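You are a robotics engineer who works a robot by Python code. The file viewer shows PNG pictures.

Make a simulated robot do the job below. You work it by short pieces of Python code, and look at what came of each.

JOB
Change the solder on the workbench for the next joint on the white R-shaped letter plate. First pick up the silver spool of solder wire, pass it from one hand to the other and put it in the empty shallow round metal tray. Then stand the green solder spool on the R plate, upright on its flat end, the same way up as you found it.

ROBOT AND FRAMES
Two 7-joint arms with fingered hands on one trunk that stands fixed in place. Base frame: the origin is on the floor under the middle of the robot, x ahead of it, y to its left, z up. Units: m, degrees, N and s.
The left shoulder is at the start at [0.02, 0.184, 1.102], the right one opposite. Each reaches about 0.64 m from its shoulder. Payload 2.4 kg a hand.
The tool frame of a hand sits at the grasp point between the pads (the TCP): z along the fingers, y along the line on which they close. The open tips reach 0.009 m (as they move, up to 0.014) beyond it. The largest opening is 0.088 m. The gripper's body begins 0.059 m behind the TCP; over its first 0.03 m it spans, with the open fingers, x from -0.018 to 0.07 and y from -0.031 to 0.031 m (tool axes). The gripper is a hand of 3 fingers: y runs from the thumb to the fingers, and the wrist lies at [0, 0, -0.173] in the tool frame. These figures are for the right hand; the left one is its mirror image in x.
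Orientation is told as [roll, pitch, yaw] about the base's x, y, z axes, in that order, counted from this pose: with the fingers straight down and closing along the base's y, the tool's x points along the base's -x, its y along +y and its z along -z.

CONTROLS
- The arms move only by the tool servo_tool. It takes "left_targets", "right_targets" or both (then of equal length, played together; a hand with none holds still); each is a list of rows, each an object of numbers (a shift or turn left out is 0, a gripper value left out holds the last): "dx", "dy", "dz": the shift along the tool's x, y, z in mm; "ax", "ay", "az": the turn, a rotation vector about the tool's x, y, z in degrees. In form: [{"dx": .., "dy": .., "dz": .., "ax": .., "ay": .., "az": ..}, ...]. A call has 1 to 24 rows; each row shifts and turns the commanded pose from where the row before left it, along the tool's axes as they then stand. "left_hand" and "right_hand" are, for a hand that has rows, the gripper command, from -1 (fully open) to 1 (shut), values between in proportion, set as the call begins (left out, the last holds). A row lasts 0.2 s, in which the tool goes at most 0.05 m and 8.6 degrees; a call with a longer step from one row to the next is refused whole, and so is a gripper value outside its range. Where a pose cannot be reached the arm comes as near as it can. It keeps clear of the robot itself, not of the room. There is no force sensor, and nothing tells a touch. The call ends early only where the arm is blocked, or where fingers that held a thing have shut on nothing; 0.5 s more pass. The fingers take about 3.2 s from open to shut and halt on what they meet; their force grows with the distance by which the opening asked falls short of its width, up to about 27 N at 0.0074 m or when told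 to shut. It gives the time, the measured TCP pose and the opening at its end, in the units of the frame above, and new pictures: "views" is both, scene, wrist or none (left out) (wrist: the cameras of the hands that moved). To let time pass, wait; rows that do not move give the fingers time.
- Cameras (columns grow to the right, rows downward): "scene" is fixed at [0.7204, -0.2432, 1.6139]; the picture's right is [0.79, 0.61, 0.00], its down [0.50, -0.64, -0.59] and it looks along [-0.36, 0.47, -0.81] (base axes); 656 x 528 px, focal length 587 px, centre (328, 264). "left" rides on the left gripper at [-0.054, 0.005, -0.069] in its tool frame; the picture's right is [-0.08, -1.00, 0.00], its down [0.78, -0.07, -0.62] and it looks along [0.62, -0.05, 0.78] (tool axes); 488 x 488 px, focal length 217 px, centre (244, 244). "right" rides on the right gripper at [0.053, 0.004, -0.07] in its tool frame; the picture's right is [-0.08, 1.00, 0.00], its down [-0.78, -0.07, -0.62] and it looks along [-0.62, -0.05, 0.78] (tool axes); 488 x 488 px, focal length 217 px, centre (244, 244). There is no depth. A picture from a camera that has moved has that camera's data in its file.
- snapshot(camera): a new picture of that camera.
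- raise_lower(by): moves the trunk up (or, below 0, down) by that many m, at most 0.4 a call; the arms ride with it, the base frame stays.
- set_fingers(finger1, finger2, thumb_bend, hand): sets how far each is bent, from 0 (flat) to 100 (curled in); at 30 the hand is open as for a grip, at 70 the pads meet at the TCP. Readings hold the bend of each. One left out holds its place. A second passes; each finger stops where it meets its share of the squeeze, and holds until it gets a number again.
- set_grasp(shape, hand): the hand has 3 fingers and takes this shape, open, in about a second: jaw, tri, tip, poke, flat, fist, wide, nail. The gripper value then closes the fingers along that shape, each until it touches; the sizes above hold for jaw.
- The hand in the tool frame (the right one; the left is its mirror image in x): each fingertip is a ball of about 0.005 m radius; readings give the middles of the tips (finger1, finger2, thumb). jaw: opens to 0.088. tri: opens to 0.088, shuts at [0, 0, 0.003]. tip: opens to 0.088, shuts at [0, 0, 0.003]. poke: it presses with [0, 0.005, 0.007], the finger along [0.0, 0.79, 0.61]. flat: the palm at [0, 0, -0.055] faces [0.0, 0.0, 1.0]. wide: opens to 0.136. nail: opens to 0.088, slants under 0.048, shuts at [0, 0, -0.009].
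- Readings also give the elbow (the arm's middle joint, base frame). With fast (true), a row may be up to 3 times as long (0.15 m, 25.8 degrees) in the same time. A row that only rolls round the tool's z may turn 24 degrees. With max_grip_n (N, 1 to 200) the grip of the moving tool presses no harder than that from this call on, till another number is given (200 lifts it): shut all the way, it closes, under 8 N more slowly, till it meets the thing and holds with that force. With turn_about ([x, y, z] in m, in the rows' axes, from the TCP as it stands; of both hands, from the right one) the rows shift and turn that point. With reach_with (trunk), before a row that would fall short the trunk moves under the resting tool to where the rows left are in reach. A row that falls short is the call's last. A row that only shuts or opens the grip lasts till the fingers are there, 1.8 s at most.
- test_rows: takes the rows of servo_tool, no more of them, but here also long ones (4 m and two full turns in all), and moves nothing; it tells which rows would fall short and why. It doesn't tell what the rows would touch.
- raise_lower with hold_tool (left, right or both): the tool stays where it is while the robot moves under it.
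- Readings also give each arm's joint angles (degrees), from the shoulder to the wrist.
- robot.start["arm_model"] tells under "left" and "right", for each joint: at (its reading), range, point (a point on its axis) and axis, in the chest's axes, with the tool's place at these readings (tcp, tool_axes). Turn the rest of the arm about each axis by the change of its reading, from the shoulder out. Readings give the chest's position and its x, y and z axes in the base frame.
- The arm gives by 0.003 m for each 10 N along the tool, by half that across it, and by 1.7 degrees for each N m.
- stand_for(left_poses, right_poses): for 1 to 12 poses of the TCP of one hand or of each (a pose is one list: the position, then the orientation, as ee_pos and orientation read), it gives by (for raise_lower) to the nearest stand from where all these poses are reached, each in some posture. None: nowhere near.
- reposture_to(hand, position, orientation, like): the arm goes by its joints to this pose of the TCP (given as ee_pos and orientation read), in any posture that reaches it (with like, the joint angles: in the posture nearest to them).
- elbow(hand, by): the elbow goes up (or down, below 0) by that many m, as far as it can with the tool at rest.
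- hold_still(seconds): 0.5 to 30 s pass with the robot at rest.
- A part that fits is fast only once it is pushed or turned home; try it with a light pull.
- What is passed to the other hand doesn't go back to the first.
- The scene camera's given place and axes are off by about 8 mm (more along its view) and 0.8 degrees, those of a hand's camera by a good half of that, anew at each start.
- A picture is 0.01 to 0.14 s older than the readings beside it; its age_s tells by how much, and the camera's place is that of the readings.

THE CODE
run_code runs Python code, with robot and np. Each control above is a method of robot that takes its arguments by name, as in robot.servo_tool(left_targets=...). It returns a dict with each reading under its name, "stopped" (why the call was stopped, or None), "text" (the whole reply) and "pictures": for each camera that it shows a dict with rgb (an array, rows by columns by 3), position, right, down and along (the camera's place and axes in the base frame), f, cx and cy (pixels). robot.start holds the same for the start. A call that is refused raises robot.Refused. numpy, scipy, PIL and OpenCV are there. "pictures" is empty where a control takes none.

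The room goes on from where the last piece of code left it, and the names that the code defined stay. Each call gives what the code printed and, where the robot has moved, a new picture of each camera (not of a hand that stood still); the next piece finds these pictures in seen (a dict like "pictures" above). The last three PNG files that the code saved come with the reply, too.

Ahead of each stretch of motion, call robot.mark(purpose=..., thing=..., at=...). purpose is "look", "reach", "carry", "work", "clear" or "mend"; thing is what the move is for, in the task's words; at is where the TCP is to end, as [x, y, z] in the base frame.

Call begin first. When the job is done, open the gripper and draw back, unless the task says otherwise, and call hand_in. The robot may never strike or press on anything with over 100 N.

Request:
begin()

```text
The code runs in /workdir/runs/start0.
clock: 0.0
left_ee_pos: [0.2928, 0.2715, 1.0942]
left_orientation: [0.0, 0.0, 0.0]
left_gripper_width: 0.0881
left_shape: jaw
left_bend: [30.0, 30.0, 30.0]
left_fingertips: [[-0.0077, 0.0485, 0.0035], [0.0079, 0.0488, 0.0029], [0.0006, -0.0502, 0.0032]]
left_joint angles: [166.2, -3.8, -24.4, 101.9, 9.8, -67.3, 63.2]
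left_elbow: [0.0999, 0.177, 1.3286]
right_ee_pos: [0.3264, 0.0083, 1.0802]
right_orientation: [0.0, -0.1, -0.1]
right_gripper_width: 0.0881
right_shape: jaw
right_bend: [30.0, 30.0, 30.0]
right_fingertips: [[0.0082, 0.0485, 0.0034], [-0.0078, 0.0488, 0.0039], [-0.0001, -0.0499, 0.0033]]
right_joint angles: [144.4, -3.9, 47.2, 77.4, -23.8, -75.5, -41.1]
right_elbow: [0.1716, -0.1517, 1.285]
trunk travel left (down, up): [-0.315, 0.515]
chest position: [0.0, 0.0016, 1.1011]
chest axes: [[1.0, 0.0, -0.0002], [0.0, 1.0, -0.0001], [0.0002, 0.0001, 1.0]]
at 0 s; pictures: scene, right, left
```

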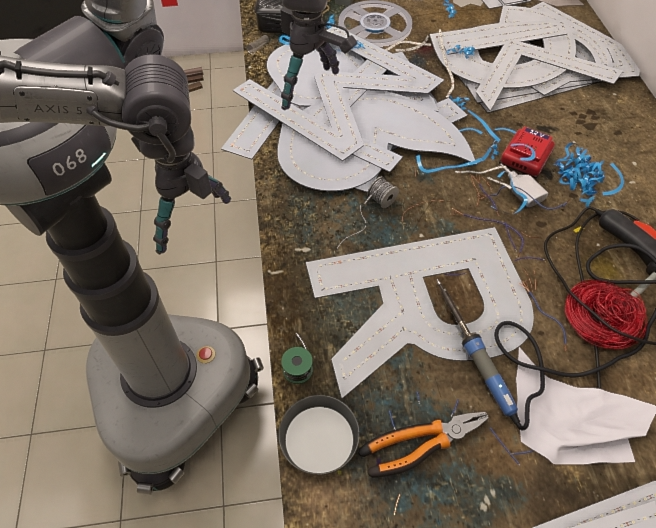

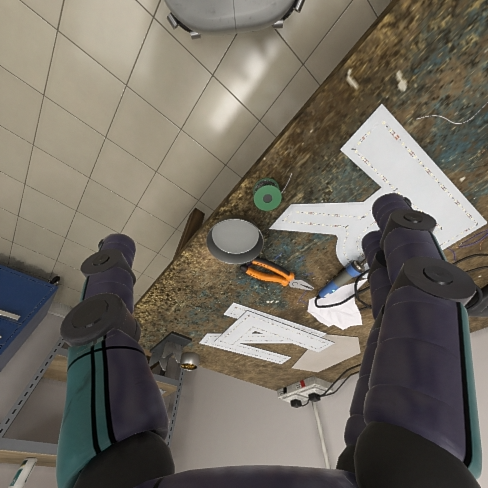

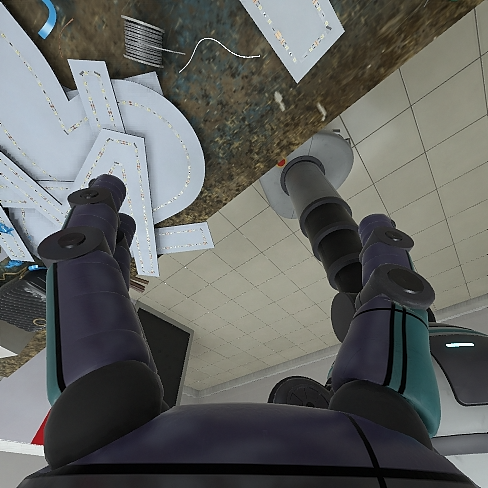

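```python
from PIL import Image
import json
S=robot.start
print(S.keys())
for k,p in S['pictures'].items():
    print(k,{a:(b if a!='rgb' else b.shape) for a,b in p.items()})
print(json.dumps(S['arm_model'],default=str))
def crop(p,box,s,name):
    im=Image.fromarray(p['rgb']).crop(box); im=im.resize((im.width*s,im.height*s),Image.BICUBIC); im.save(name)
P=S['pictures']
crop(P['scene'],(320,150,440,270),8,'a.png')
crop(P['left'],(100,0,280,110),6,'b.png')
crop(P['scene'],(260,210,560,490),4,'c.png')
```

```text
dict_keys(['stopped', 'text', 'clock', 'left_ee_pos', 'left_orientation', 'left_gripper_width', 'left_shape', 'left_bend', 'left_fingertips', 'left_joint angles', 'left_elbow', 'right_ee_pos', 'right_orientation', 'right_gripper_width', 'right_shape', 'right_bend', 'right_fingertips', 'right_joint angles', 'right_elbow', 'trunk travel left (down, up)', 'chest position', 'chest axes', 'pictures', 'arm_model'])
scene {'position': array([ 0.7204, -0.2432,  1.6139]), 'right': array([0.7898, 0.6133, 0.    ]), 'down': array([ 0.4951, -0.6375, -0.5903]), 'along': array([-0.3621,  0.4663, -0.8072]), 'f': 587.1, 'cx': 328.0, 'cy': 264.0, 'age_s': 0.048, 'rgb': (528, 656, 3)}
right {'position': array([0.273 , 0.014 , 1.1483]), 'right': array([0.0851, 0.9964, 0.0013]), 'down': array([ 0.7794, -0.0673,  0.6231]), 'along': array([ 0.6209, -0.052 , -0.7823]), 'f': 216.6, 'cx': 244.0, 'cy': 244.0, 'age_s': 0.034, 'rgb': (488, 488, 3)}
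left {'position': array([0.3477, 0.2759, 1.163 ]), 'right': array([ 0.0863, -0.9963, -0.0015]), 'down': array([-0.7808, -0.0685,  0.6211]), 'along': array([-0.6188, -0.0524, -0.7837]), 'f': 216.6, 'cx': 244.0, 'cy': 244.0, 'age_s': 0.044, 'rgb': (488, 488, 3)}
{"left": {"at": [166.22, -3.83, -24.37, 101.85, 9.82, -67.34, 63.17], "range": [[-66.0, 170.0], [-23.0, 147.0], [-147.0, 147.0], [2.0, 144.0], [-164.0, 164.0], [-115.0, 115.0], [-172.0, 172.0]], "point": [[0.0198, 0.1231, 0.0002], [0.0198, 0.1842, 0.0002], [0.0368, 0.1795, 0.0698], [0.0999, 0.1791, 0.2271], [0.169, 0.209, 0.2237], [0.2926, 0.2715, 0.1659], [0.2926, 0.2715, 0.1109]], "axis": [[0.0, -1.0, -0.0001], [-0.9713, 0.0, 0.238], [-0.2375, 0.0668, -0.9691], [-0.3863, 0.9089, 0.1573], [-0.8235, -0.4166, 0.385], [0.4514, -0.8923, 0.0001], [-0.0003, -0.0001, 1.0]], "slides": [false, false, false, false, false, false, false], "tcp": [0.2927, 0.2716, -0.0072], "tool_axes": [[-1.0, 0.0, -0.0003], [0.0, 1.0, 0.0001], [0.0003, 0.0001, -1.0]]}, "right": {"at": [144.42, -3.89, 47.23, 77.44, -23.78, -75.51, -41.14], "range": [[-66.0, 170.0], [-23.0, 147.0], [-147.0, 147.0], [2.0, 144.0], [-164.0, 164.0], [-115.0, 115.0], [-172.0, 172.0]], "point": [[0.0198, -0.1233, 0.0002], [0.0198, -0.1844, 0.0002], [0.0614, -0.1795, 0.0585], [0.1723, -0.149, 0.1829], [0.2292, -0.0999, 0.1886], [0.3248, 0.0097, 0.1513], [0.3249, 0.0097, 0.0963]], "axis": [[0.0, -1.0, -0.0001], [0.8134, 0.0, -0.5817], [0.5803, 0.0678, 0.8116], [-0.6239, 0.6775, 0.3895], [0.6371, 0.7296, -0.2486], [0.7534, -0.6575, 0.0012], [0.002, 0.0005, -1.0]], "slides": [false, false, false, false, false, false, false], "tcp": [0.3252, 0.0098, -0.0218], "tool_axes": [[-1.0, -0.0006, -0.002], [-0.0006, 1.0, 0.0005], [0.002, 0.0005, -1.0]]}}
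at 0 s; pictures: a.png, b.png, c.png
```

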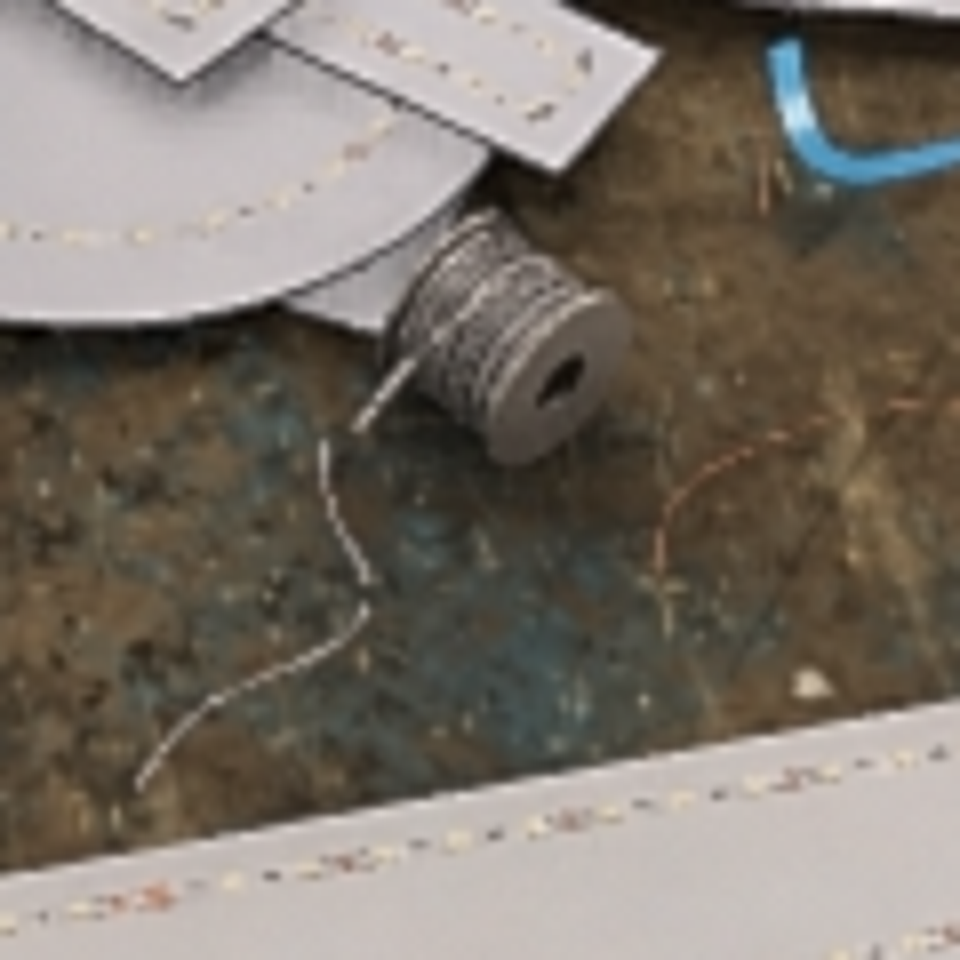

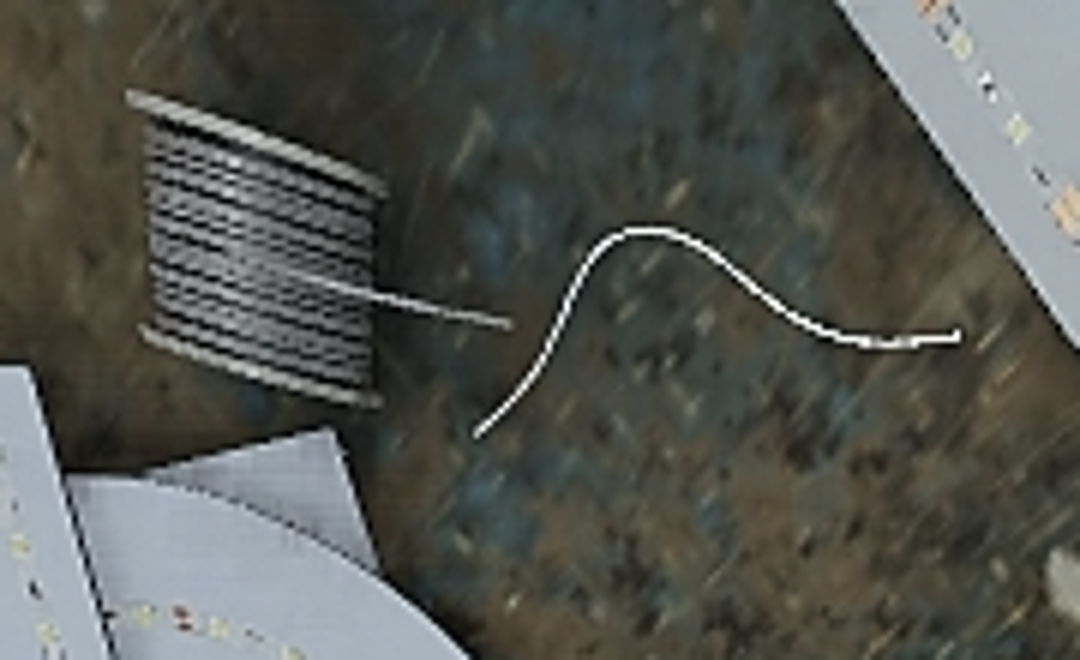

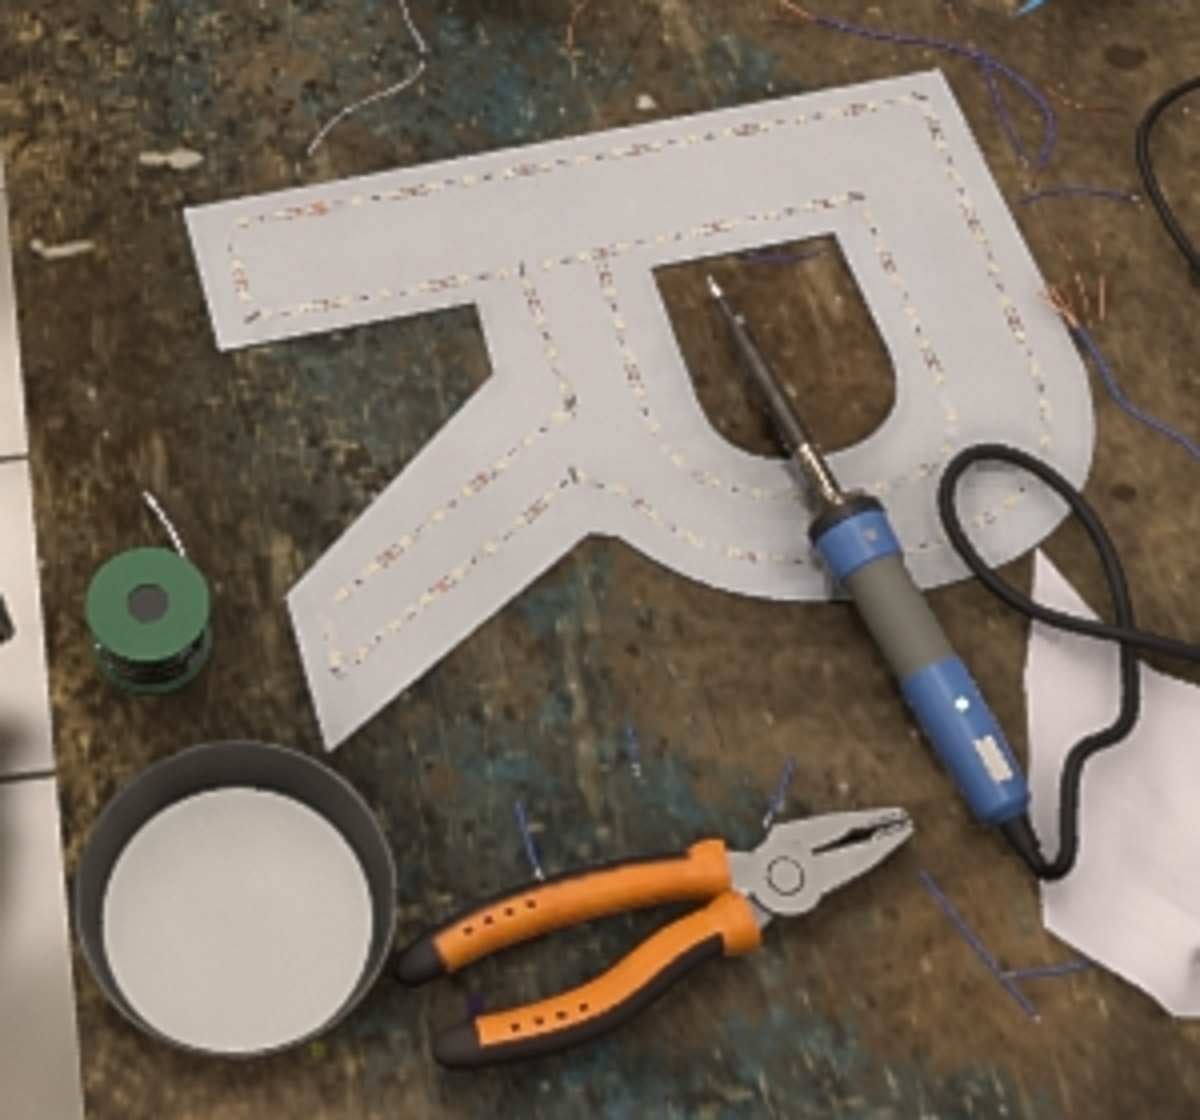

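```python
crop(P['right'],(190,90,490,330),4,'a.png')
crop(P['left'],(230,0,380,130),6,'b.png')
crop(P['right'],(195,160,315,280),8,'c.png')
def ray(p,u,v):
    d=p['along']+p['right']*(u-p['cx'])/p['f']+p['down']*(v-p['cy'])/p['f']
    return np.array(p['position']),d/np.linalg.norm(d)
def tri(obs):
    A=np.zeros((3,3));b=np.zeros(3)
    rs=[ray(*o) for o in obs]
    for o,d in rs:
        M=np.eye(3)-np.outer(d,d);A+=M;b+=M@o
    x=np.linalg.solve(A,b)
    return x,[np.linalg.norm(np.cross(x-o,d)) for o,d in rs]
def onz(p,u,v,z):
    o,d=ray(p,u,v);return o+d*(z-o[2])/d[2]
def proj(p,x):
    r=np.asarray(x)-p['position'];w=r@p['along']
    return np.stack([p['cx']+p['f']*(r@p['right'])/w,p['cy']+p['f']*(r@p['down'])/w],-1)
np.set_printoptions(precision=4,suppress=True)
```

```text
at 0 s; pictures: a.png, b.png, c.png
```

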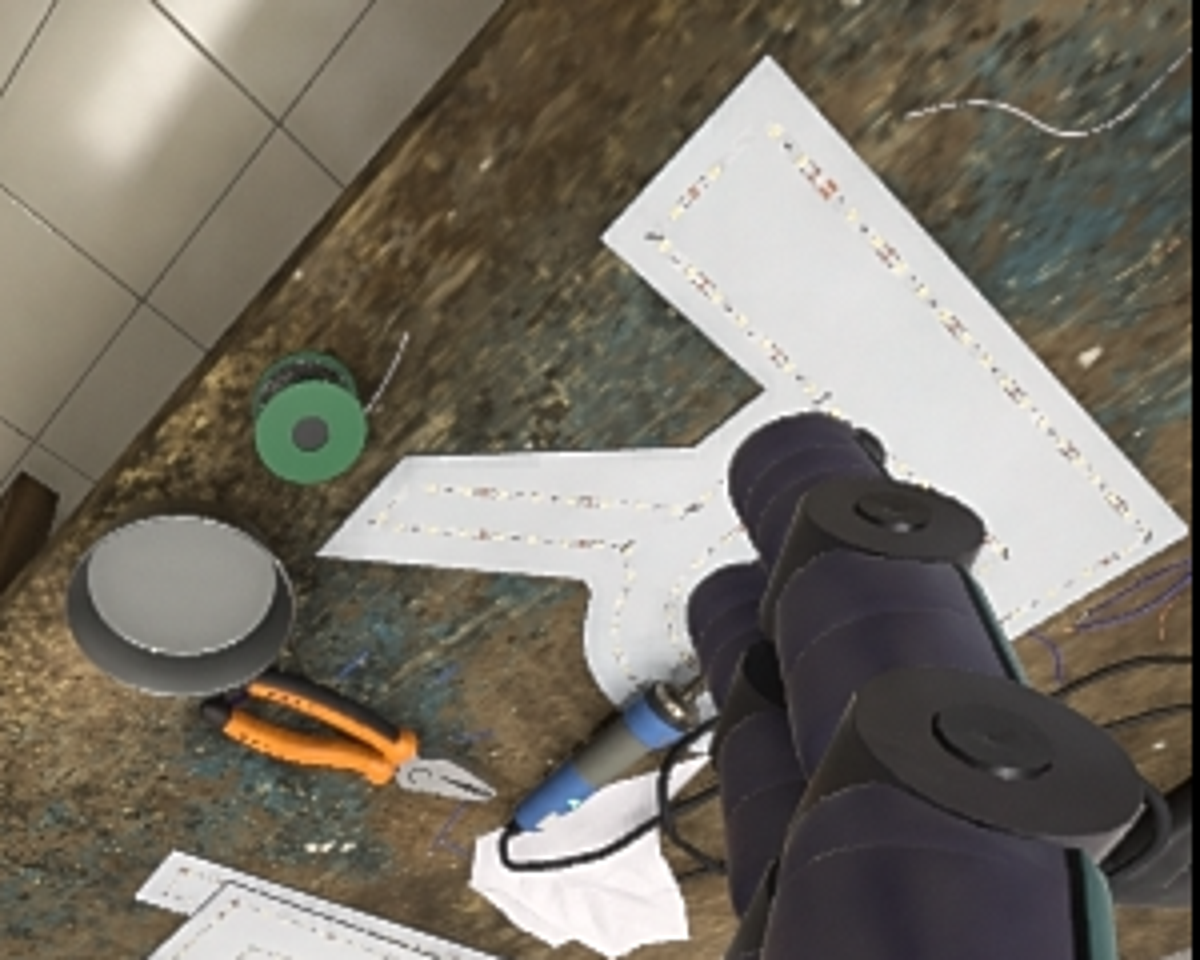

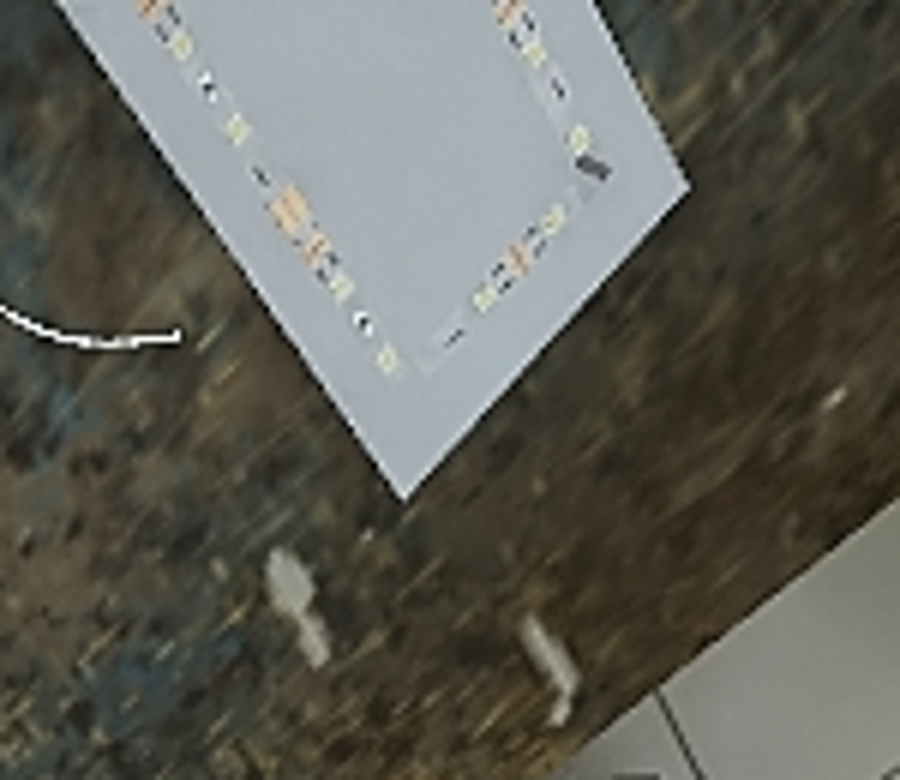

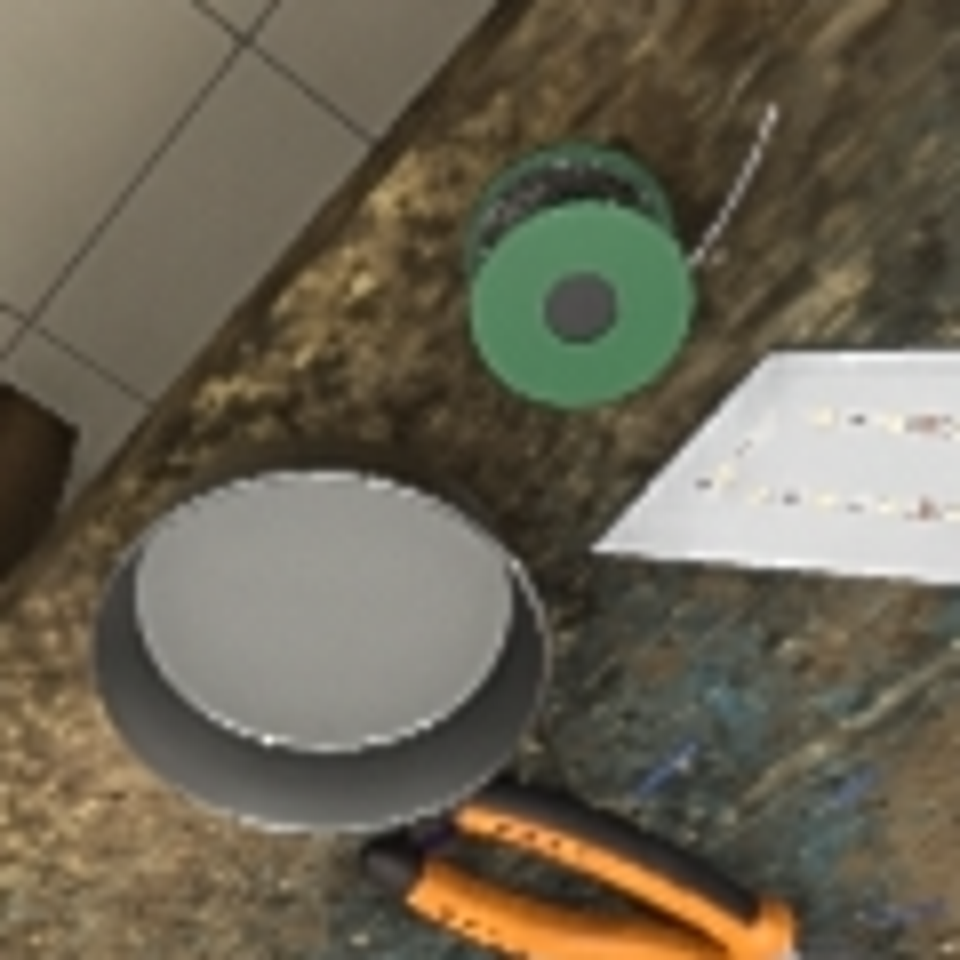

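```python
sc=lambda x,y:(P['scene'],260+x/4,210+y/4)
sa=lambda x,y:(P['scene'],320+x/8,150+y/8)
ra=lambda x,y:(P['right'],190+x/4,90+y/4)
rc=lambda x,y:(P['right'],195+x/8,160+y/8)
lb=lambda x,y:(P['left'],230+x/6,y/6)
la=lambda x,y:(P['left'],100+x/6,y/6)
F={'c1':[sc(185,210),ra(768,55),lb(404,500)],
'c2':[sc(221,351),ra(602,239),lb(690,186)],
'c3':[sc(475,302),ra(765,388)],
'c4':[sc(493,373),ra(695,448)],
'c5':[sc(287,598),rc(770,352)],
'c6':[sc(328,752),rc(590,549)],
'c7':[sc(938,69),ra(1189,529)],
'w1':[sa(138,788),ra(908,117),la(960,335)],
'w2':[sa(325,440),la(476,436)],
'pl':[sa(382,334),la(331,428)],
'gtop':[sc(147,602),rc(581,307)],
'gtail':[sc(146,492),rc(774,105)],
'stail':[sa(358,430),la(513,325)],
'plier':[sc(785,875),ra(422,778)],
'pc':[sa(557,174),la(28,367)],
'tray':[sc(238,918),rc(324,606)]}
for k,o in F.items(): print(k,*tri(o))
```

```text
c1 [0.3305 0.2024 0.8009] [np.float64(0.005989185955020142), np.float64(0.008361221824422076), np.float64(0.011944053173535491)]
c2 [0.3861 0.1574 0.8001] [np.float64(0.0048660630634110675), np.float64(0.007752694171721423), np.float64(0.010852770039443271)]
c3 [0.4491 0.2416 0.7957] [np.float64(0.004149365124258151), np.float64(0.0041493651242582716)]
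c4 [0.4752 0.2173 0.797 ] [np.float64(0.0034717196388146317), np.float64(0.003471719638814724)]
c5 [0.4693 0.0866 0.7947] [np.float64(0.0025239163503258297), np.float64(0.0025239163503257872)]
c6 [0.5198 0.0452 0.7957] [np.float64(0.002912196249270244), np.float64(0.0029121962492703103)]
c7 [0.5426 0.474  0.7936] [np.float64(0.005516245017861689), np.float64(0.005516245017861989)]
w1 [0.3541 0.2571 0.8029] [np.float64(0.005685099953422181), np.float64(0.00916213612889893), np.float64(0.011496669013419038)]
w2 [0.3377 0.3511 0.8306] [np.float64(0.004059823825588205), np.float64(0.004059823825588117)]
pl [0.3365 0.3744 0.8453] [np.float64(0.00479207825978688), np.float64(0.004792078259786922)]
gtop [0.4385 0.0412 0.8257] [np.float64(0.0022803048207387217), np.float64(0.002280304820738683)]
gtail [0.4042 0.0809 0.8145] [np.float64(0.0027174038890166487), np.float64(0.0027174038890166318)]
stail [0.3548 0.3369 0.858 ] [np.float64(0.0036393815751278973), np.float64(0.0036393815751279888)]
plier [0.6782 0.1044 0.8066] [np.float64(0.001908324068058002), np.float64(0.0019083240680580961)]
pc [0.3434 0.4254 0.8583] [np.float64(0.0013277305191706273), np.float64(0.0013277305191705811)]
tray [ 0.5319 -0.023   0.7947] [np.float64(0.0020854036431373862), np.float64(0.0020854036431373446)]
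at 0 s; pictures: none, as the robot has not moved
```

```python
from scipy.optimize import least_squares
from scipy.spatial.transform import Rotation as Rot
for k in P: P[k]['name']=k
def corr(p,c):
    # c: 6 params in the camera frame
    R=np.stack([p['right'],p['down'],p['along']],1)
    R2=R@Rot.from_rotvec(c[3:]).as_matrix()
    q=dict(p);q['position']=np.array(p['position'])+R@c[:3];q['right'],q['down'],q['along']=R2.T
    return q
cams=['scene','left','right']
def BA(F,flat,sig=0.6):
    keys=list(F)
    x0=np.concatenate([np.zeros(18),[0.8]]+[tri(F[k])[0] for k in keys])
    def res(x):
        C={n:x[6*i:6*i+6] for i,n in enumerate(cams)}
        r=[]
        for n in cams:
            s=1 if n=='scene' else .55
            r+=list(C[n][:3]/(np.array([.005,.005,.008])*s))+list(C[n][3:]/(np.radians(.6)*s))
        for i,k in enumerate(keys):
            X=x[19+3*i:22+3*i]
            for p,u,v in F[k]:
                r+=list((proj(corr(p,C[p['name']]),X)-[u,v])/sig)
            if k in flat: r.append((X[2]-x[18]-flat[k])/.0007)
        return np.array(r)
    s=least_squares(res,x0,x_scale=0.01)
    x=s.x;cov=np.linalg.inv(s.jac.T@s.jac);sd=np.sqrt(np.diag(cov))
    C={n:x[6*i:6*i+6] for i,n in enumerate(cams)}
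    print('cost',s.cost,'n',len(s.fun)-len(x),'z',x[18],sd[18])
    for n in cams: print(n,C[n][:3],np.degrees(C[n][3:]))
    X={k:x[19+3*i:22+3*i] for i,k in enumerate(keys)}
    for i,k in enumerate(keys): print(k,X[k],sd[19+3*i:22+3*i],[np.round(proj(corr(p,C[p['name']]),X[k])-[u,v],1).tolist() for p,u,v in F[k]])
    return C,X,x[18]
flat={f'c{i}':0 for i in range(1,8)}
flat.update(w1=-.001,w2=-.001)
C,X,z0=BA(F,flat)
```

```text
cost 11.169208786858988 n 30 z 0.7862429940149565 0.004775259774487086
scene [0.0017 0.001  0.0016] [-0.8682  0.1993  0.301 ]
left [-0.0013  0.0039  0.0044] [-0.3832  0.0064 -0.08  ]
right [-0.0008  0.0025  0.0074] [-0.2214 -0.1744  0.2509]
c1 [0.3337 0.202  0.7861] [0.0027 0.0026 0.0048] [[-0.0, -0.1], [0.1, 0.2], [0.1, 0.1]]
c2 [0.3904 0.1555 0.786 ] [0.0027 0.0025 0.0048] [[0.1, -0.3], [0.0, -0.1], [0.2, 0.0]]
c3 [0.4603 0.2385 0.7862] [0.003  0.0029 0.0048] [[-0.1, 0.1], [0.2, 0.1]]
c4 [0.4865 0.2145 0.7864] [0.0031 0.0028 0.0048] [[0.2, 0.1], [-0.1, -0.3]]
c5 [0.4799 0.0824 0.7861] [0.003  0.0025 0.0048] [[-0.1, -0.3], [-0.2, 0.3]]
c6 [0.5305 0.0409 0.7863] [0.0033 0.0026 0.0048] [[-0.1, 0.2], [0.3, -0.1]]
c7 [0.5549 0.4685 0.7863] [0.0037 0.0048 0.0049] [[-0.0, 0.3], [0.2, 0.0]]
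w1 [0.3579 0.2584 0.7855] [0.0027 0.0029 0.0048] [[-0.2, 0.2], [-0.2, 0.1], [-0.4, 0.1]]
w2 [0.3313 0.3654 0.7853] [0.0028 0.0037 0.0049] [[-0.4, 0.1], [-0.2, -0.1]]
pl [0.3299 0.3935 0.797 ] [0.0029 0.0043 0.0062] [[0.9, -0.2], [0.4, 0.3]]
gtop [0.4487 0.0373 0.8159] [0.0029 0.0025 0.0046] [[-0.0, 0.0], [0.0, 0.0]]
gtail [0.4143 0.0778 0.8035] [0.0028 0.0024 0.0048] [[-0.1, 0.1], [0.1, 0.0]]
stail [0.3505 0.3487 0.8174] [0.0027 0.0036 0.0054] [[-0.4, 0.1], [-0.2, -0.1]]
plier [0.6893 0.0986 0.8   ] [0.0043 0.0029 0.0051] [[0.2, -0.3], [-0.6, -0.2]]
pc [0.335  0.4544 0.8028] [0.0029 0.0053 0.0066] [[-0.1, 0.0], [-0.0, -0.0]]
tray [ 0.5423 -0.0281  0.7864] [0.0034 0.0028 0.0049] [[0.0, -0.0], [-0.0, -0.0]]
at 0 s; pictures: none, as the robot has not moved
```

```python
Pc={n:corr(P[n],C[n]) for n in cams}
def circ(c,ax,r,n=200):
    ax=np.array(ax,float);ax/=np.linalg.norm(ax)
    a=np.cross(ax,[0,0,1.]) if abs(ax[2])<.9 else np.cross(ax,[1.,0,0]);a/=np.linalg.norm(a);b=np.cross(ax,a)
    t=np.linspace(0,2*np.pi,n)[:,None];return np.array(c)+r*(np.cos(t)*a+np.sin(t)*b)
from PIL import ImageDraw
def overlay(p,box,s,curves,name):
    im=Image.fromarray(p['rgb']).crop(box); im=im.resize((im.width*s,im.height*s),Image.BICUBIC)
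    d=ImageDraw.Draw(im)
    for c in curves:
        uv=(proj(p,np.atleast_2d(c))-box[:2])*s
        if len(uv)==1: d.ellipse([uv[0,0]-4,uv[0,1]-4,uv[0,0]+4,uv[0,1]+4],outline='red')
        else: d.line([tuple(a) for a in uv],fill='red',width=1)
    im.save(name)
def cdist(p,cv,u,v):
    uv=proj(p,cv);a=uv[:-1];b=uv[1:];q=np.array([u,v]);t=np.clip(((q-a)*(b-a)).sum(1)/((b-a)**2).sum(1),0,1)
    return np.linalg.norm(a+t[:,None]*(b-a)-q,axis=1).min()
def sp(x):
    c=x[:3];ax=np.array([np.cos(x[3]),np.sin(x[3]),0]);return circ(c+ax*x[5]/2,ax,x[4]),circ(c-ax*x[5]/2,ax,x[4]),ax
def res(x):
    A,B,ax=sp(x);r=[]
    for q in [(605,289),(632,325),(610,392),(560,448),(515,465),(486,430),(505,365),(550,310)]: r.append(cdist(Pc['scene'],A,*sa(*q)[1:]))
    for q in [(490,208),(440,240),(400,300),(383,355)]: r.append(cdist(Pc['scene'],B,*sa(*q)[1:]))
    for cv,qs in ((A,[(126,91),(390,186)]),(B,[(138,336),(383,409)])):
        uv=proj(Pc['left'],cv)
        r+=list(uv[uv[:,0].argmin()]-la(*qs[0])[1:])+list(uv[uv[:,0].argmax()]-la(*qs[1])[1:])
    return r
s=least_squares(res,[.355,.40,.81,0,.022,.04],x_scale=.01,diff_step=1e-4);print(s.x,np.degrees(s.x[3]),s.fun)
xs=s.x
A,B,ax=sp(xs)
overlay(Pc['scene'],(350,160,420,230),12,[A,B],'a.png')
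overlay(Pc['left'],(100,0,200,90),9,[A,B],'b.png')
def fitc(obs,x0):
    f=lambda x:[cdist(Pc[p['name']],circ(x[:3],[0,0,1],x[3]),u,v) for p,u,v in obs]
    s=least_squares(f,x0,x_scale=.01);print(s.x,np.abs(s.fun).max());return s.x
gt=fitc([sc(87,603),sc(209,603),sc(147,547),sc(147,660),rc(470,312),rc(696,298),rc(590,200),rc(572,409)],[.449,.037,.816,.02])
gb=fitc([sc(150,694),sc(110,677),sc(195,675),sc(211,640),rc(575,143),rc(465,255),rc(500,180),rc(650,175)],[.449,.037,.79,.02])
tb=fitc([sc(104,918),sc(373,918),sc(238,787),sc(238,1050),rc(135,600),rc(514,600),rc(325,752)],[.542,-.028,.787,.05])
tt=fitc([sc(77,900),sc(397,900),sc(238,740),sc(238,1057),rc(94,655),rc(551,655),rc(325,833),rc(320,468)],[.542,-.028,.81,.055])
```

```text
[ 0.3561  0.4002  0.8066 -0.1747  0.0233  0.0352] -10.010059107897888 [ 0.6309  0.5097  1.0055  0.8932  0.0135  0.0559  0.9809  1.3088  0.3385
  0.2023  0.9474  0.9151 -0.6721 -0.1006 -0.0936  0.3131 -0.1605 -0.4206
  0.0358 -0.3347]
[0.4491 0.0376 0.8158 0.0232] 0.36180549115355387
[0.4491 0.0376 0.7856 0.0229] 0.3424263703092361
[ 0.5421 -0.0277  0.7893  0.0476] 0.39297521260884666
[ 0.5418 -0.0276  0.8113  0.0559] 0.4306398289326599
at 0 s; pictures: a.png, b.png
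```

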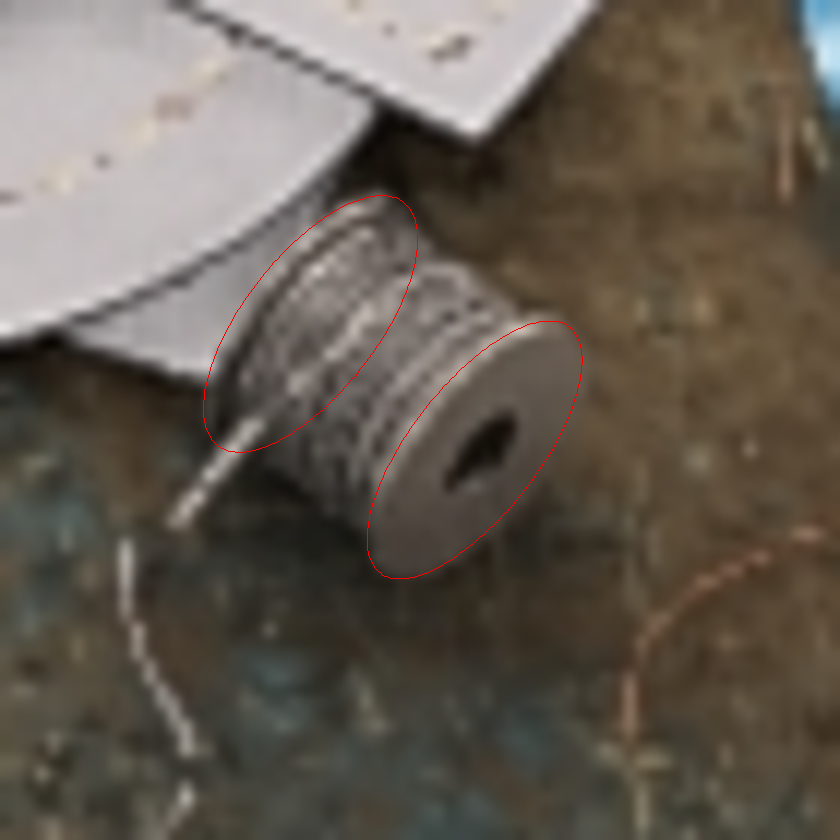

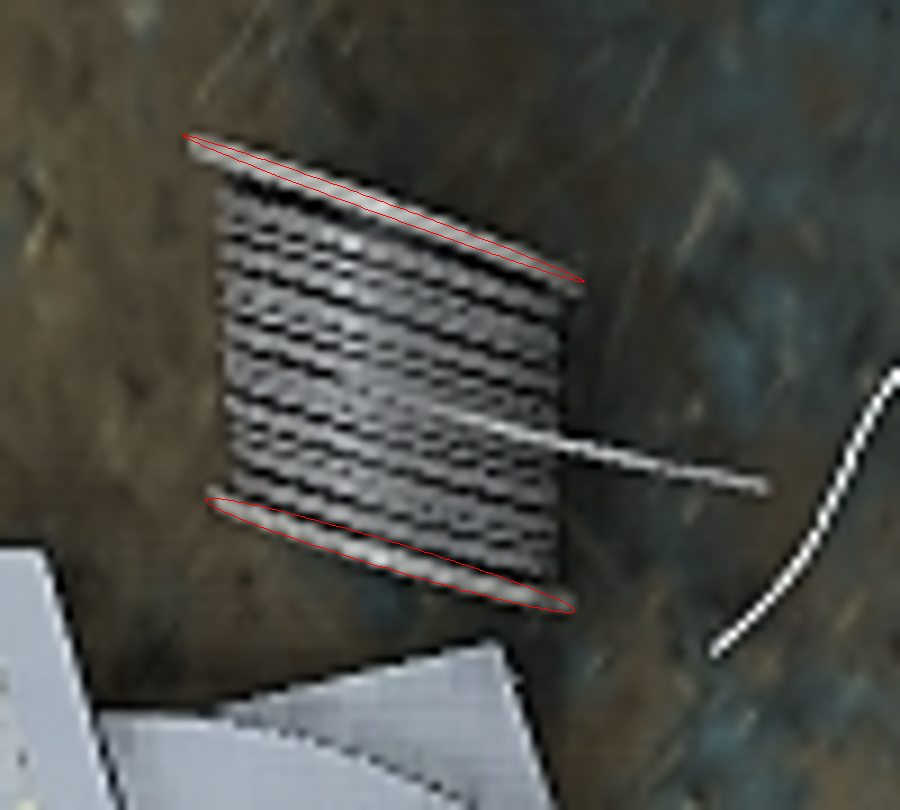

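```python
R0=np.diag([-1.,1,-1])
def ori2R(o): return Rot.from_euler('xyz',o,degrees=True).as_matrix()@R0
def R2ori(R): return Rot.from_matrix(R@R0.T).as_euler('xyz',degrees=True)
def Rz(a): return Rot.from_euler('z',a,degrees=True).as_matrix()
def Ry(a): return Rot.from_euler('y',a,degrees=True).as_matrix()
def Rx(a): return Rot.from_euler('x',a,degrees=True).as_matrix()
def pl(p,R): return [float(v) for v in list(p)+list(R2ori(R))]
state=dict(S)
def cur(h): return np.array(state[h+'_ee_pos']),ori2R(state[h+'_orientation'])
def torows(poses):
    rows=[]
    for (p,R),(q,Q) in zip(poses[:-1],poses[1:]):
        d=R.T@(np.array(q)-p)*1000;a=Rot.from_matrix(R.T@Q).as_rotvec(degrees=True)
        rows.append(dict(zip(['dx','dy','dz','ax','ay','az'],[float(round(v,3)) for v in list(d)+list(a)])))
    return rows
RLg=Rz(-10)@R0
pS=np.array([.356,.400,.807])
H=np.array([.37,.19,.95])
RLh=Rz(-10)@Rx(-60)@R0
def Rright(az,tilt): return Rz(az)@Ry(-tilt)@Rz(180)@R0   # camera on top
RRh=Rright(80,75);RRt=Rright(20,42)
print(RLh,RRh,RRt,sep='\n')
pT=np.array([.542,-.028,.812])
RLgreen=Rz(-20)@Ry(-15)@R0
r=robot.stand_for(left_poses=[pl(pS,RLg),pl(H,RLh),pl([.449,.038,.803],RLgreen),pl([.42,.245,.805],Rz(5)@Ry(-15)@R0)],right_poses=[pl(H,RRh),pl(pT,RRt),pl(pT+[0,0,.07],RRt)])
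print(r['text'])
# top view of the bench
import cv2
def topview(p,z,x0,x1,y0,y1,res,name):
    xs_=np.arange(x1,x0,-res);ys_=np.arange(y1,y0,-res)
    G=np.stack([*np.meshgrid(xs_,ys_,indexing='ij'),np.full((len(xs_),len(ys_)),z)],-1)
    uv=(proj(p,G)-.5).astype(np.float32)
    im=Image.fromarray(cv2.remap(p['rgb'],uv[...,0],uv[...,1],cv2.INTER_CUBIC));d=ImageDraw.Draw(im)
    for x in np.arange(np.ceil(x0/.05)*.05,x1,.05):
        for y in np.arange(np.ceil(y0/.05)*.05,y1,.05):
            u,v=(y1-y)/res,(x1-x)/res;d.ellipse([u-2,v-2,u+2,v+2],fill='red');d.text((u+3,v),f'{x:.2f},{y:.2f}',fill='red')
    im.save(name)
topview(Pc['scene'],.786,.25,.70,-.12,.52,.0005,'a.png')
```

```text
[[-0.9848  0.0868 -0.1504]
 [ 0.1736  0.4924 -0.8529]
 [ 0.     -0.866  -0.5   ]]
[[ 0.0449  0.9848  0.1677]
 [ 0.2549 -0.1736  0.9513]
 [ 0.9659 -0.     -0.2588]]
[[ 0.6983  0.342   0.6288]
 [ 0.2542 -0.9397  0.2289]
 [ 0.6691 -0.     -0.7431]]
by: -0.1
at 0 s; pictures: scene, a.png
```

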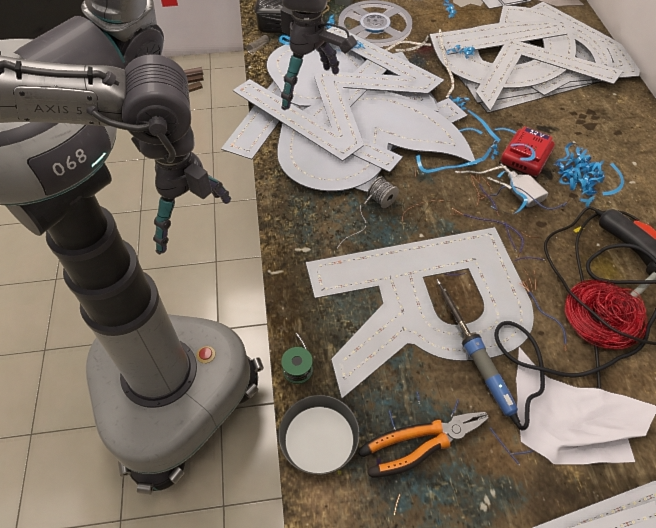

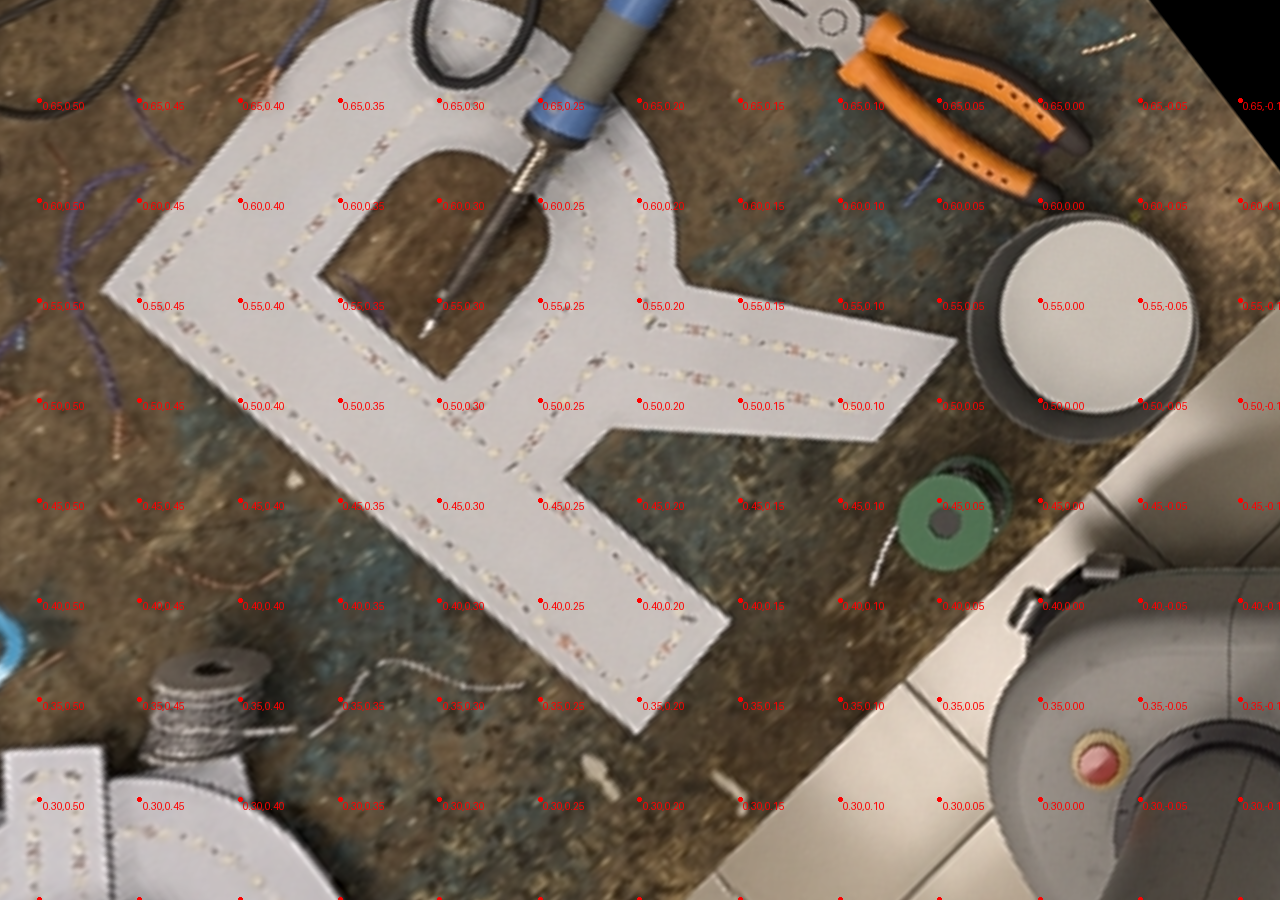

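```python
AM=S['arm_model']
def fk(h,q,cz):
    m=AM[h];R=np.eye(3);t=np.zeros(3);pts=[]
    for i in range(7):
        p=np.array(m['point'][i]);pts.append(R@p+t)
        Ri=Rot.from_rotvec(np.array(m['axis'][i])*np.radians(q[i]-m['at'][i])).as_matrix()
        t=R@(p-Ri@p)+t;R=R@Ri
    o=np.array([0,0,cz])
    return R@m['tcp']+t+o,R@np.array(m['tool_axes']).T,np.array(pts)+o
def ik(h,p,R,q0,cz):
    rg=np.array(AM[h]['range'])
    def f(q):
        a,B,_=fk(h,q,cz)
        return np.r_[(a-p)*1000,Rot.from_matrix(B.T@R).as_rotvec(degrees=True)*3,(q-q0)*.05]
    s=least_squares(f,np.clip(q0,rg[:,0]+2.1,rg[:,1]-2.1),bounds=(rg[:,0]+2,rg[:,1]-2))
    return s.x,np.linalg.norm(s.fun[:6])
def slerp(R,Q,t): return R@Rot.from_rotvec(Rot.from_matrix(R.T@Q).as_rotvec()*t).as_matrix()
def line(a,b,n): return [(a[0]+(b[0]-a[0])*t,slerp(a[1],b[1],t)) for t in np.linspace(0,1,n+1)]
def sim(h,way,cz,q=None):
    q=np.array(state[h+'_joint angles']) if q is None else q
    for a,b in zip(way[:-1],way[1:]):
        e=0
        for p,R in line(a,b,8)[1:]:
            q,er=ik(h,p,R,q,cz);e=max(e,er)
        print(h,np.round(b[0],3),np.round(q),'err',round(e,1),'elbow',fk(h,q,cz)[2][3],'wrist',fk(h,q,cz)[2][5])
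    return q
dz=np.array([0,0,-.12]);cz=1.101-.12
H=np.array([.37,.19,.93])
l0=cur('left');r0=cur('right')
sim('left',[(l0[0]+dz,l0[1]),(pS+[0,0,.07],RLg),(pS,RLg),(pS+[0,0,.07],RLg),(H,RLh),(H-RLh[:,2]*.07,RLh),(np.array([.449,.038,.803]),RLgreen),(np.array([.432,.262,.803]),Rz(30)@RLgreen)],cz)
sim('right',[(r0[0]+dz,r0[1]),(H-RRh[:,2]*.09,RRh),(H,RRh),(pT+[0,0,.06],RRt),(pT,RRt)],cz)
```

```text
left [0.356 0.4   0.877] [138.  22. -26.  71.   3. -63.  46.] err 0.0 elbow [0.183  0.2836 1.1275] wrist [0.3559 0.3999 1.0501]
left [0.356 0.4   0.807] [129.  25. -22.  74.   4. -51.  45.] err 0.0 elbow [0.2003 0.293  1.0974] wrist [0.3559 0.3999 0.9801]
left [0.356 0.4   0.877] [138.  22. -26.  71.   3. -63.  46.] err 0.0 elbow [0.1831 0.2836 1.1275] wrist [0.3559 0.3999 1.0501]
left [0.37 0.19 0.93] [132.  28.   1.  70.  33. -90.  56.] err 0.0 elbow [0.1956 0.2948 1.1028] wrist [0.396  0.3376 1.0166]
left [0.381 0.25  0.965] [ 124.   31.    2.   43.   33. -110.   62.] err 0.0 elbow [0.2042 0.3079 1.0741] wrist [0.4065 0.3973 1.0516]
left [0.449 0.038 0.803] [123. -21.   2.  69.  15. -38.  79.] err 0.1 elbow [0.2202 0.0976 1.0825] wrist [0.4068 0.0533 0.9702]
left [0.432 0.262 0.803] [128.   3. -13.  85.  17. -30.  77.] err 0.0 elbow [0.2225 0.2027 1.1096] wrist [0.3878 0.2541 0.9702]
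right [0.355 0.104 0.953] [111.  23.  68. 102.  25.  -7. -11.] err 0.1 elbow [ 0.2377 -0.257   1.0528] wrist [ 0.3259 -0.0603  0.9982]
right [0.37 0.19 0.93] [103.   3.  70.  81.  26.  -7. -11.] err 0.0 elbow [ 0.2554 -0.1727  1.0287] wrist [0.3409 0.0254 0.9749]
right [ 0.542 -0.028  0.872] [121. -21.  -6.  57.  39. -25.  61.] err 0.1 elbow [ 0.2258 -0.1015  1.0737] wrist [ 0.4331 -0.0677  1.0006]
right [ 0.542 -0.028  0.812] [112. -20.  -4.  56.  39. -16.  57.] err 0.0 elbow [ 0.2389 -0.1056  1.0419] wrist [ 0.4332 -0.0676  0.9407]
at 0 s; pictures: none, as the robot has not moved
```

```python
def upd(r):
    for k,v in r.items():
        if k not in('pictures','text'): state[k]=v
    print('stopped:',r['stopped'],'t',r.get('clock'))
    for h in('left','right'):
        print(h,state[h+'_ee_pos'],state[h+'_orientation'],state[h+'_gripper_width'],state[h+'_joint angles'])
    print('chest',state['chest position'])
    return r
def ease(n,e=.25):
    t=(np.arange(n)+.5)/n;v=np.minimum(1,np.minimum(t,1-t)/e+.15);s=np.r_[0,np.cumsum(v)];return s/s[-1]
def bez(pts,t):
    pts=[np.array(p,float) for p in pts]
    while len(pts)>1: pts=[a+(b-a)*t for a,b in zip(pts[:-1],pts[1:])]
    return pts[0]
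def path(a,b,n,via=(),rot=(0,1)):
    pts=[a[0],*via,b[0]];T=np.linspace(0,1,400);Q=np.array([bez(pts,t) for t in T])
    L=np.r_[0,np.cumsum(np.linalg.norm(np.diff(Q,axis=0),axis=1))]+T*1e-9;L/=L[-1]
    return [(bez(pts,np.interp(s,L,T)),slerp(a[1],b[1],np.clip((s-rot[0])/(rot[1]-rot[0]),0,1))) for s in ease(n)]
def chk(rows):
    a=np.array([list(r.values()) for r in rows]);print(len(rows),'rows; max step',np.linalg.norm(a[:,:3],axis=1).max().round(1),np.linalg.norm(a[:,3:],axis=1).max().round(1));return rows
robot.mark(purpose='reach',thing='silver spool of solder wire',at=pS.tolist())
r=upd(robot.raise_lower(by=-0.12))
rows=chk(torows(path(cur('left'),(pS+[0,0,.06],RLg),8,via=[pS+[0,0,.13]])))
print(robot.test_rows(left_targets=rows)['text'])
r=upd(robot.servo_tool(left_targets=rows,left_hand=-0.7,views='both'))
P1=r['pictures']
```

```text
stopped: None t 2.0
left [0.2926, 0.2717, 0.9746] [0.0, 0.0, 0.0] 0.0881 [166.3, -3.8, -24.4, 101.8, 9.7, -67.4, 63.2]
right [0.3261, 0.0091, 0.9597] [0.0, -0.1, -0.1] 0.0881 [144.3, -3.8, 47.4, 77.2, -24.0, -75.7, -41.1]
chest [0.0004, 0.0002, 0.9832]
8 rows; max step 29.0 1.5
every row is in reach
left fingertips at the last pose, as now bent (base frame): [[0.373, 0.447, 0.864], [0.357, 0.45, 0.864], [0.348, 0.351, 0.864]]
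stopped: None t 4.2
left [0.3567, 0.3999, 0.8655] [-0.2, 0.0, -9.8] 0.0752 [136.5, 22.1, -25.4, 71.4, 3.2, -61.0, 45.6]
right [0.3261, 0.0091, 0.9592] [0.0, -0.1, -0.1] 0.0881 [144.3, -3.8, 47.4, 77.3, -24.0, -75.6, -41.1]
chest [0.0004, 0.0002, 0.9832]
at 4 s; pictures: scene, right, left
```

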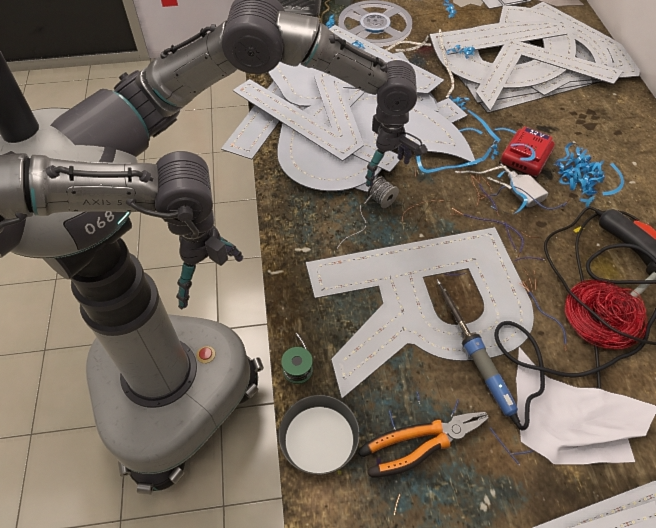

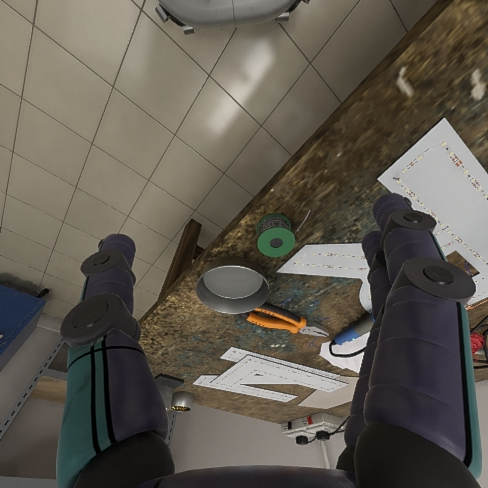

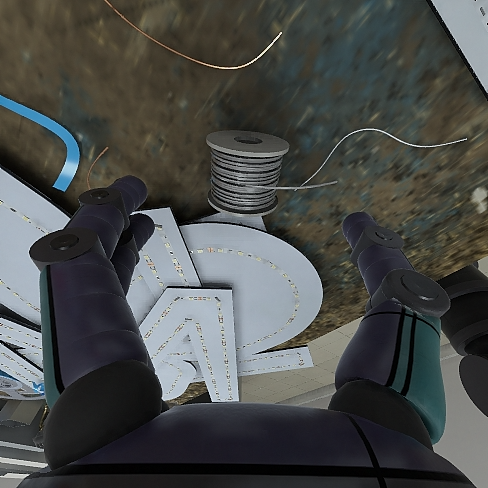

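```python
for k in P1: P1[k]['name']=k
overlay(corr(P1['left'],C['left']),(150,100,370,240),5,[A,B,X['w2'],X['stail'],X['pl'],X['pc']],'a.png')
overlay(corr(P1['right'],C['right']),(190,100,470,350),4,[X[k] for k in['c1','c2','c5','c6','gtop','gtail','plier']],'b.png')
crop(P1['left'],(190,115,310,235),8,'c.png')
```

```text
Traceback (most recent call last):
  File "code9", line 4, in <module>
    overlay(corr(P1['right'],C['right']),(190,100,470,350),4,[X[k] for k in['c1','c2','c5','c6','gtop','gtail','plier']],'b.png')
                 ~~^^^^^^^^^
KeyError: 'right'
at 4 s; pictures: a.png
```

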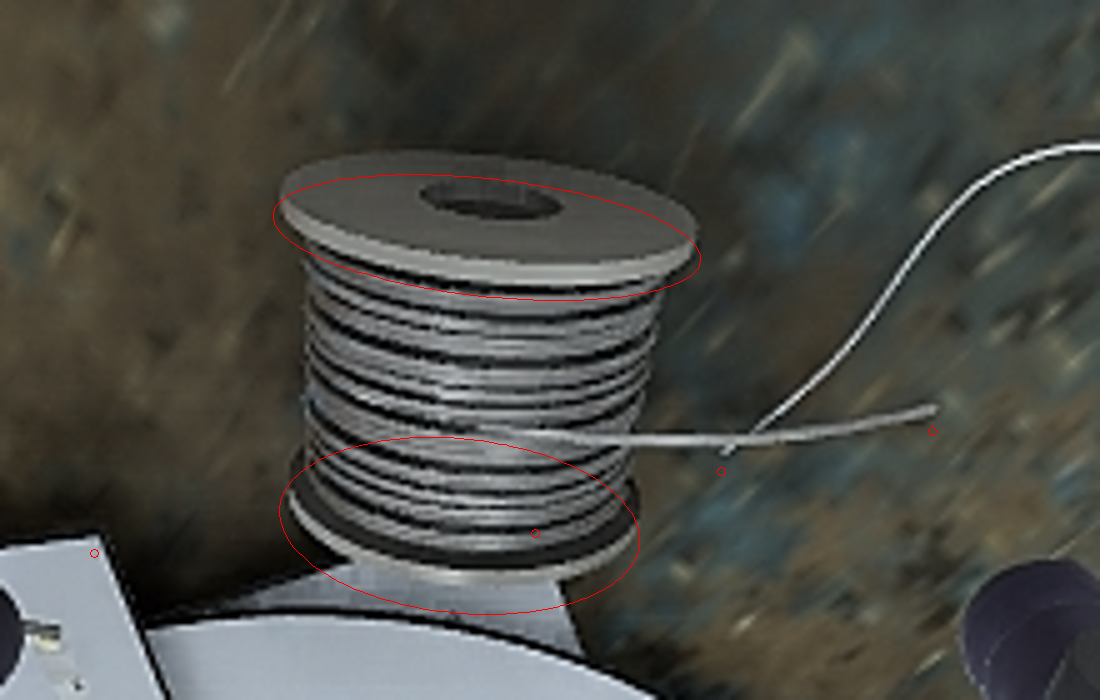

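```python
print(seen.keys())
P1['right']=robot.snapshot(camera='right')['pictures']['right'];P1['right']['name']='right'
overlay(corr(P1['right'],C['right']),(190,100,470,350),4,[],'b.png')
crop(P1['left'],(400,100,488,180),8,'c.png')
```

```text
dict_keys(['scene', 'right', 'left'])
at 4 s; pictures: b.png, c.png
```

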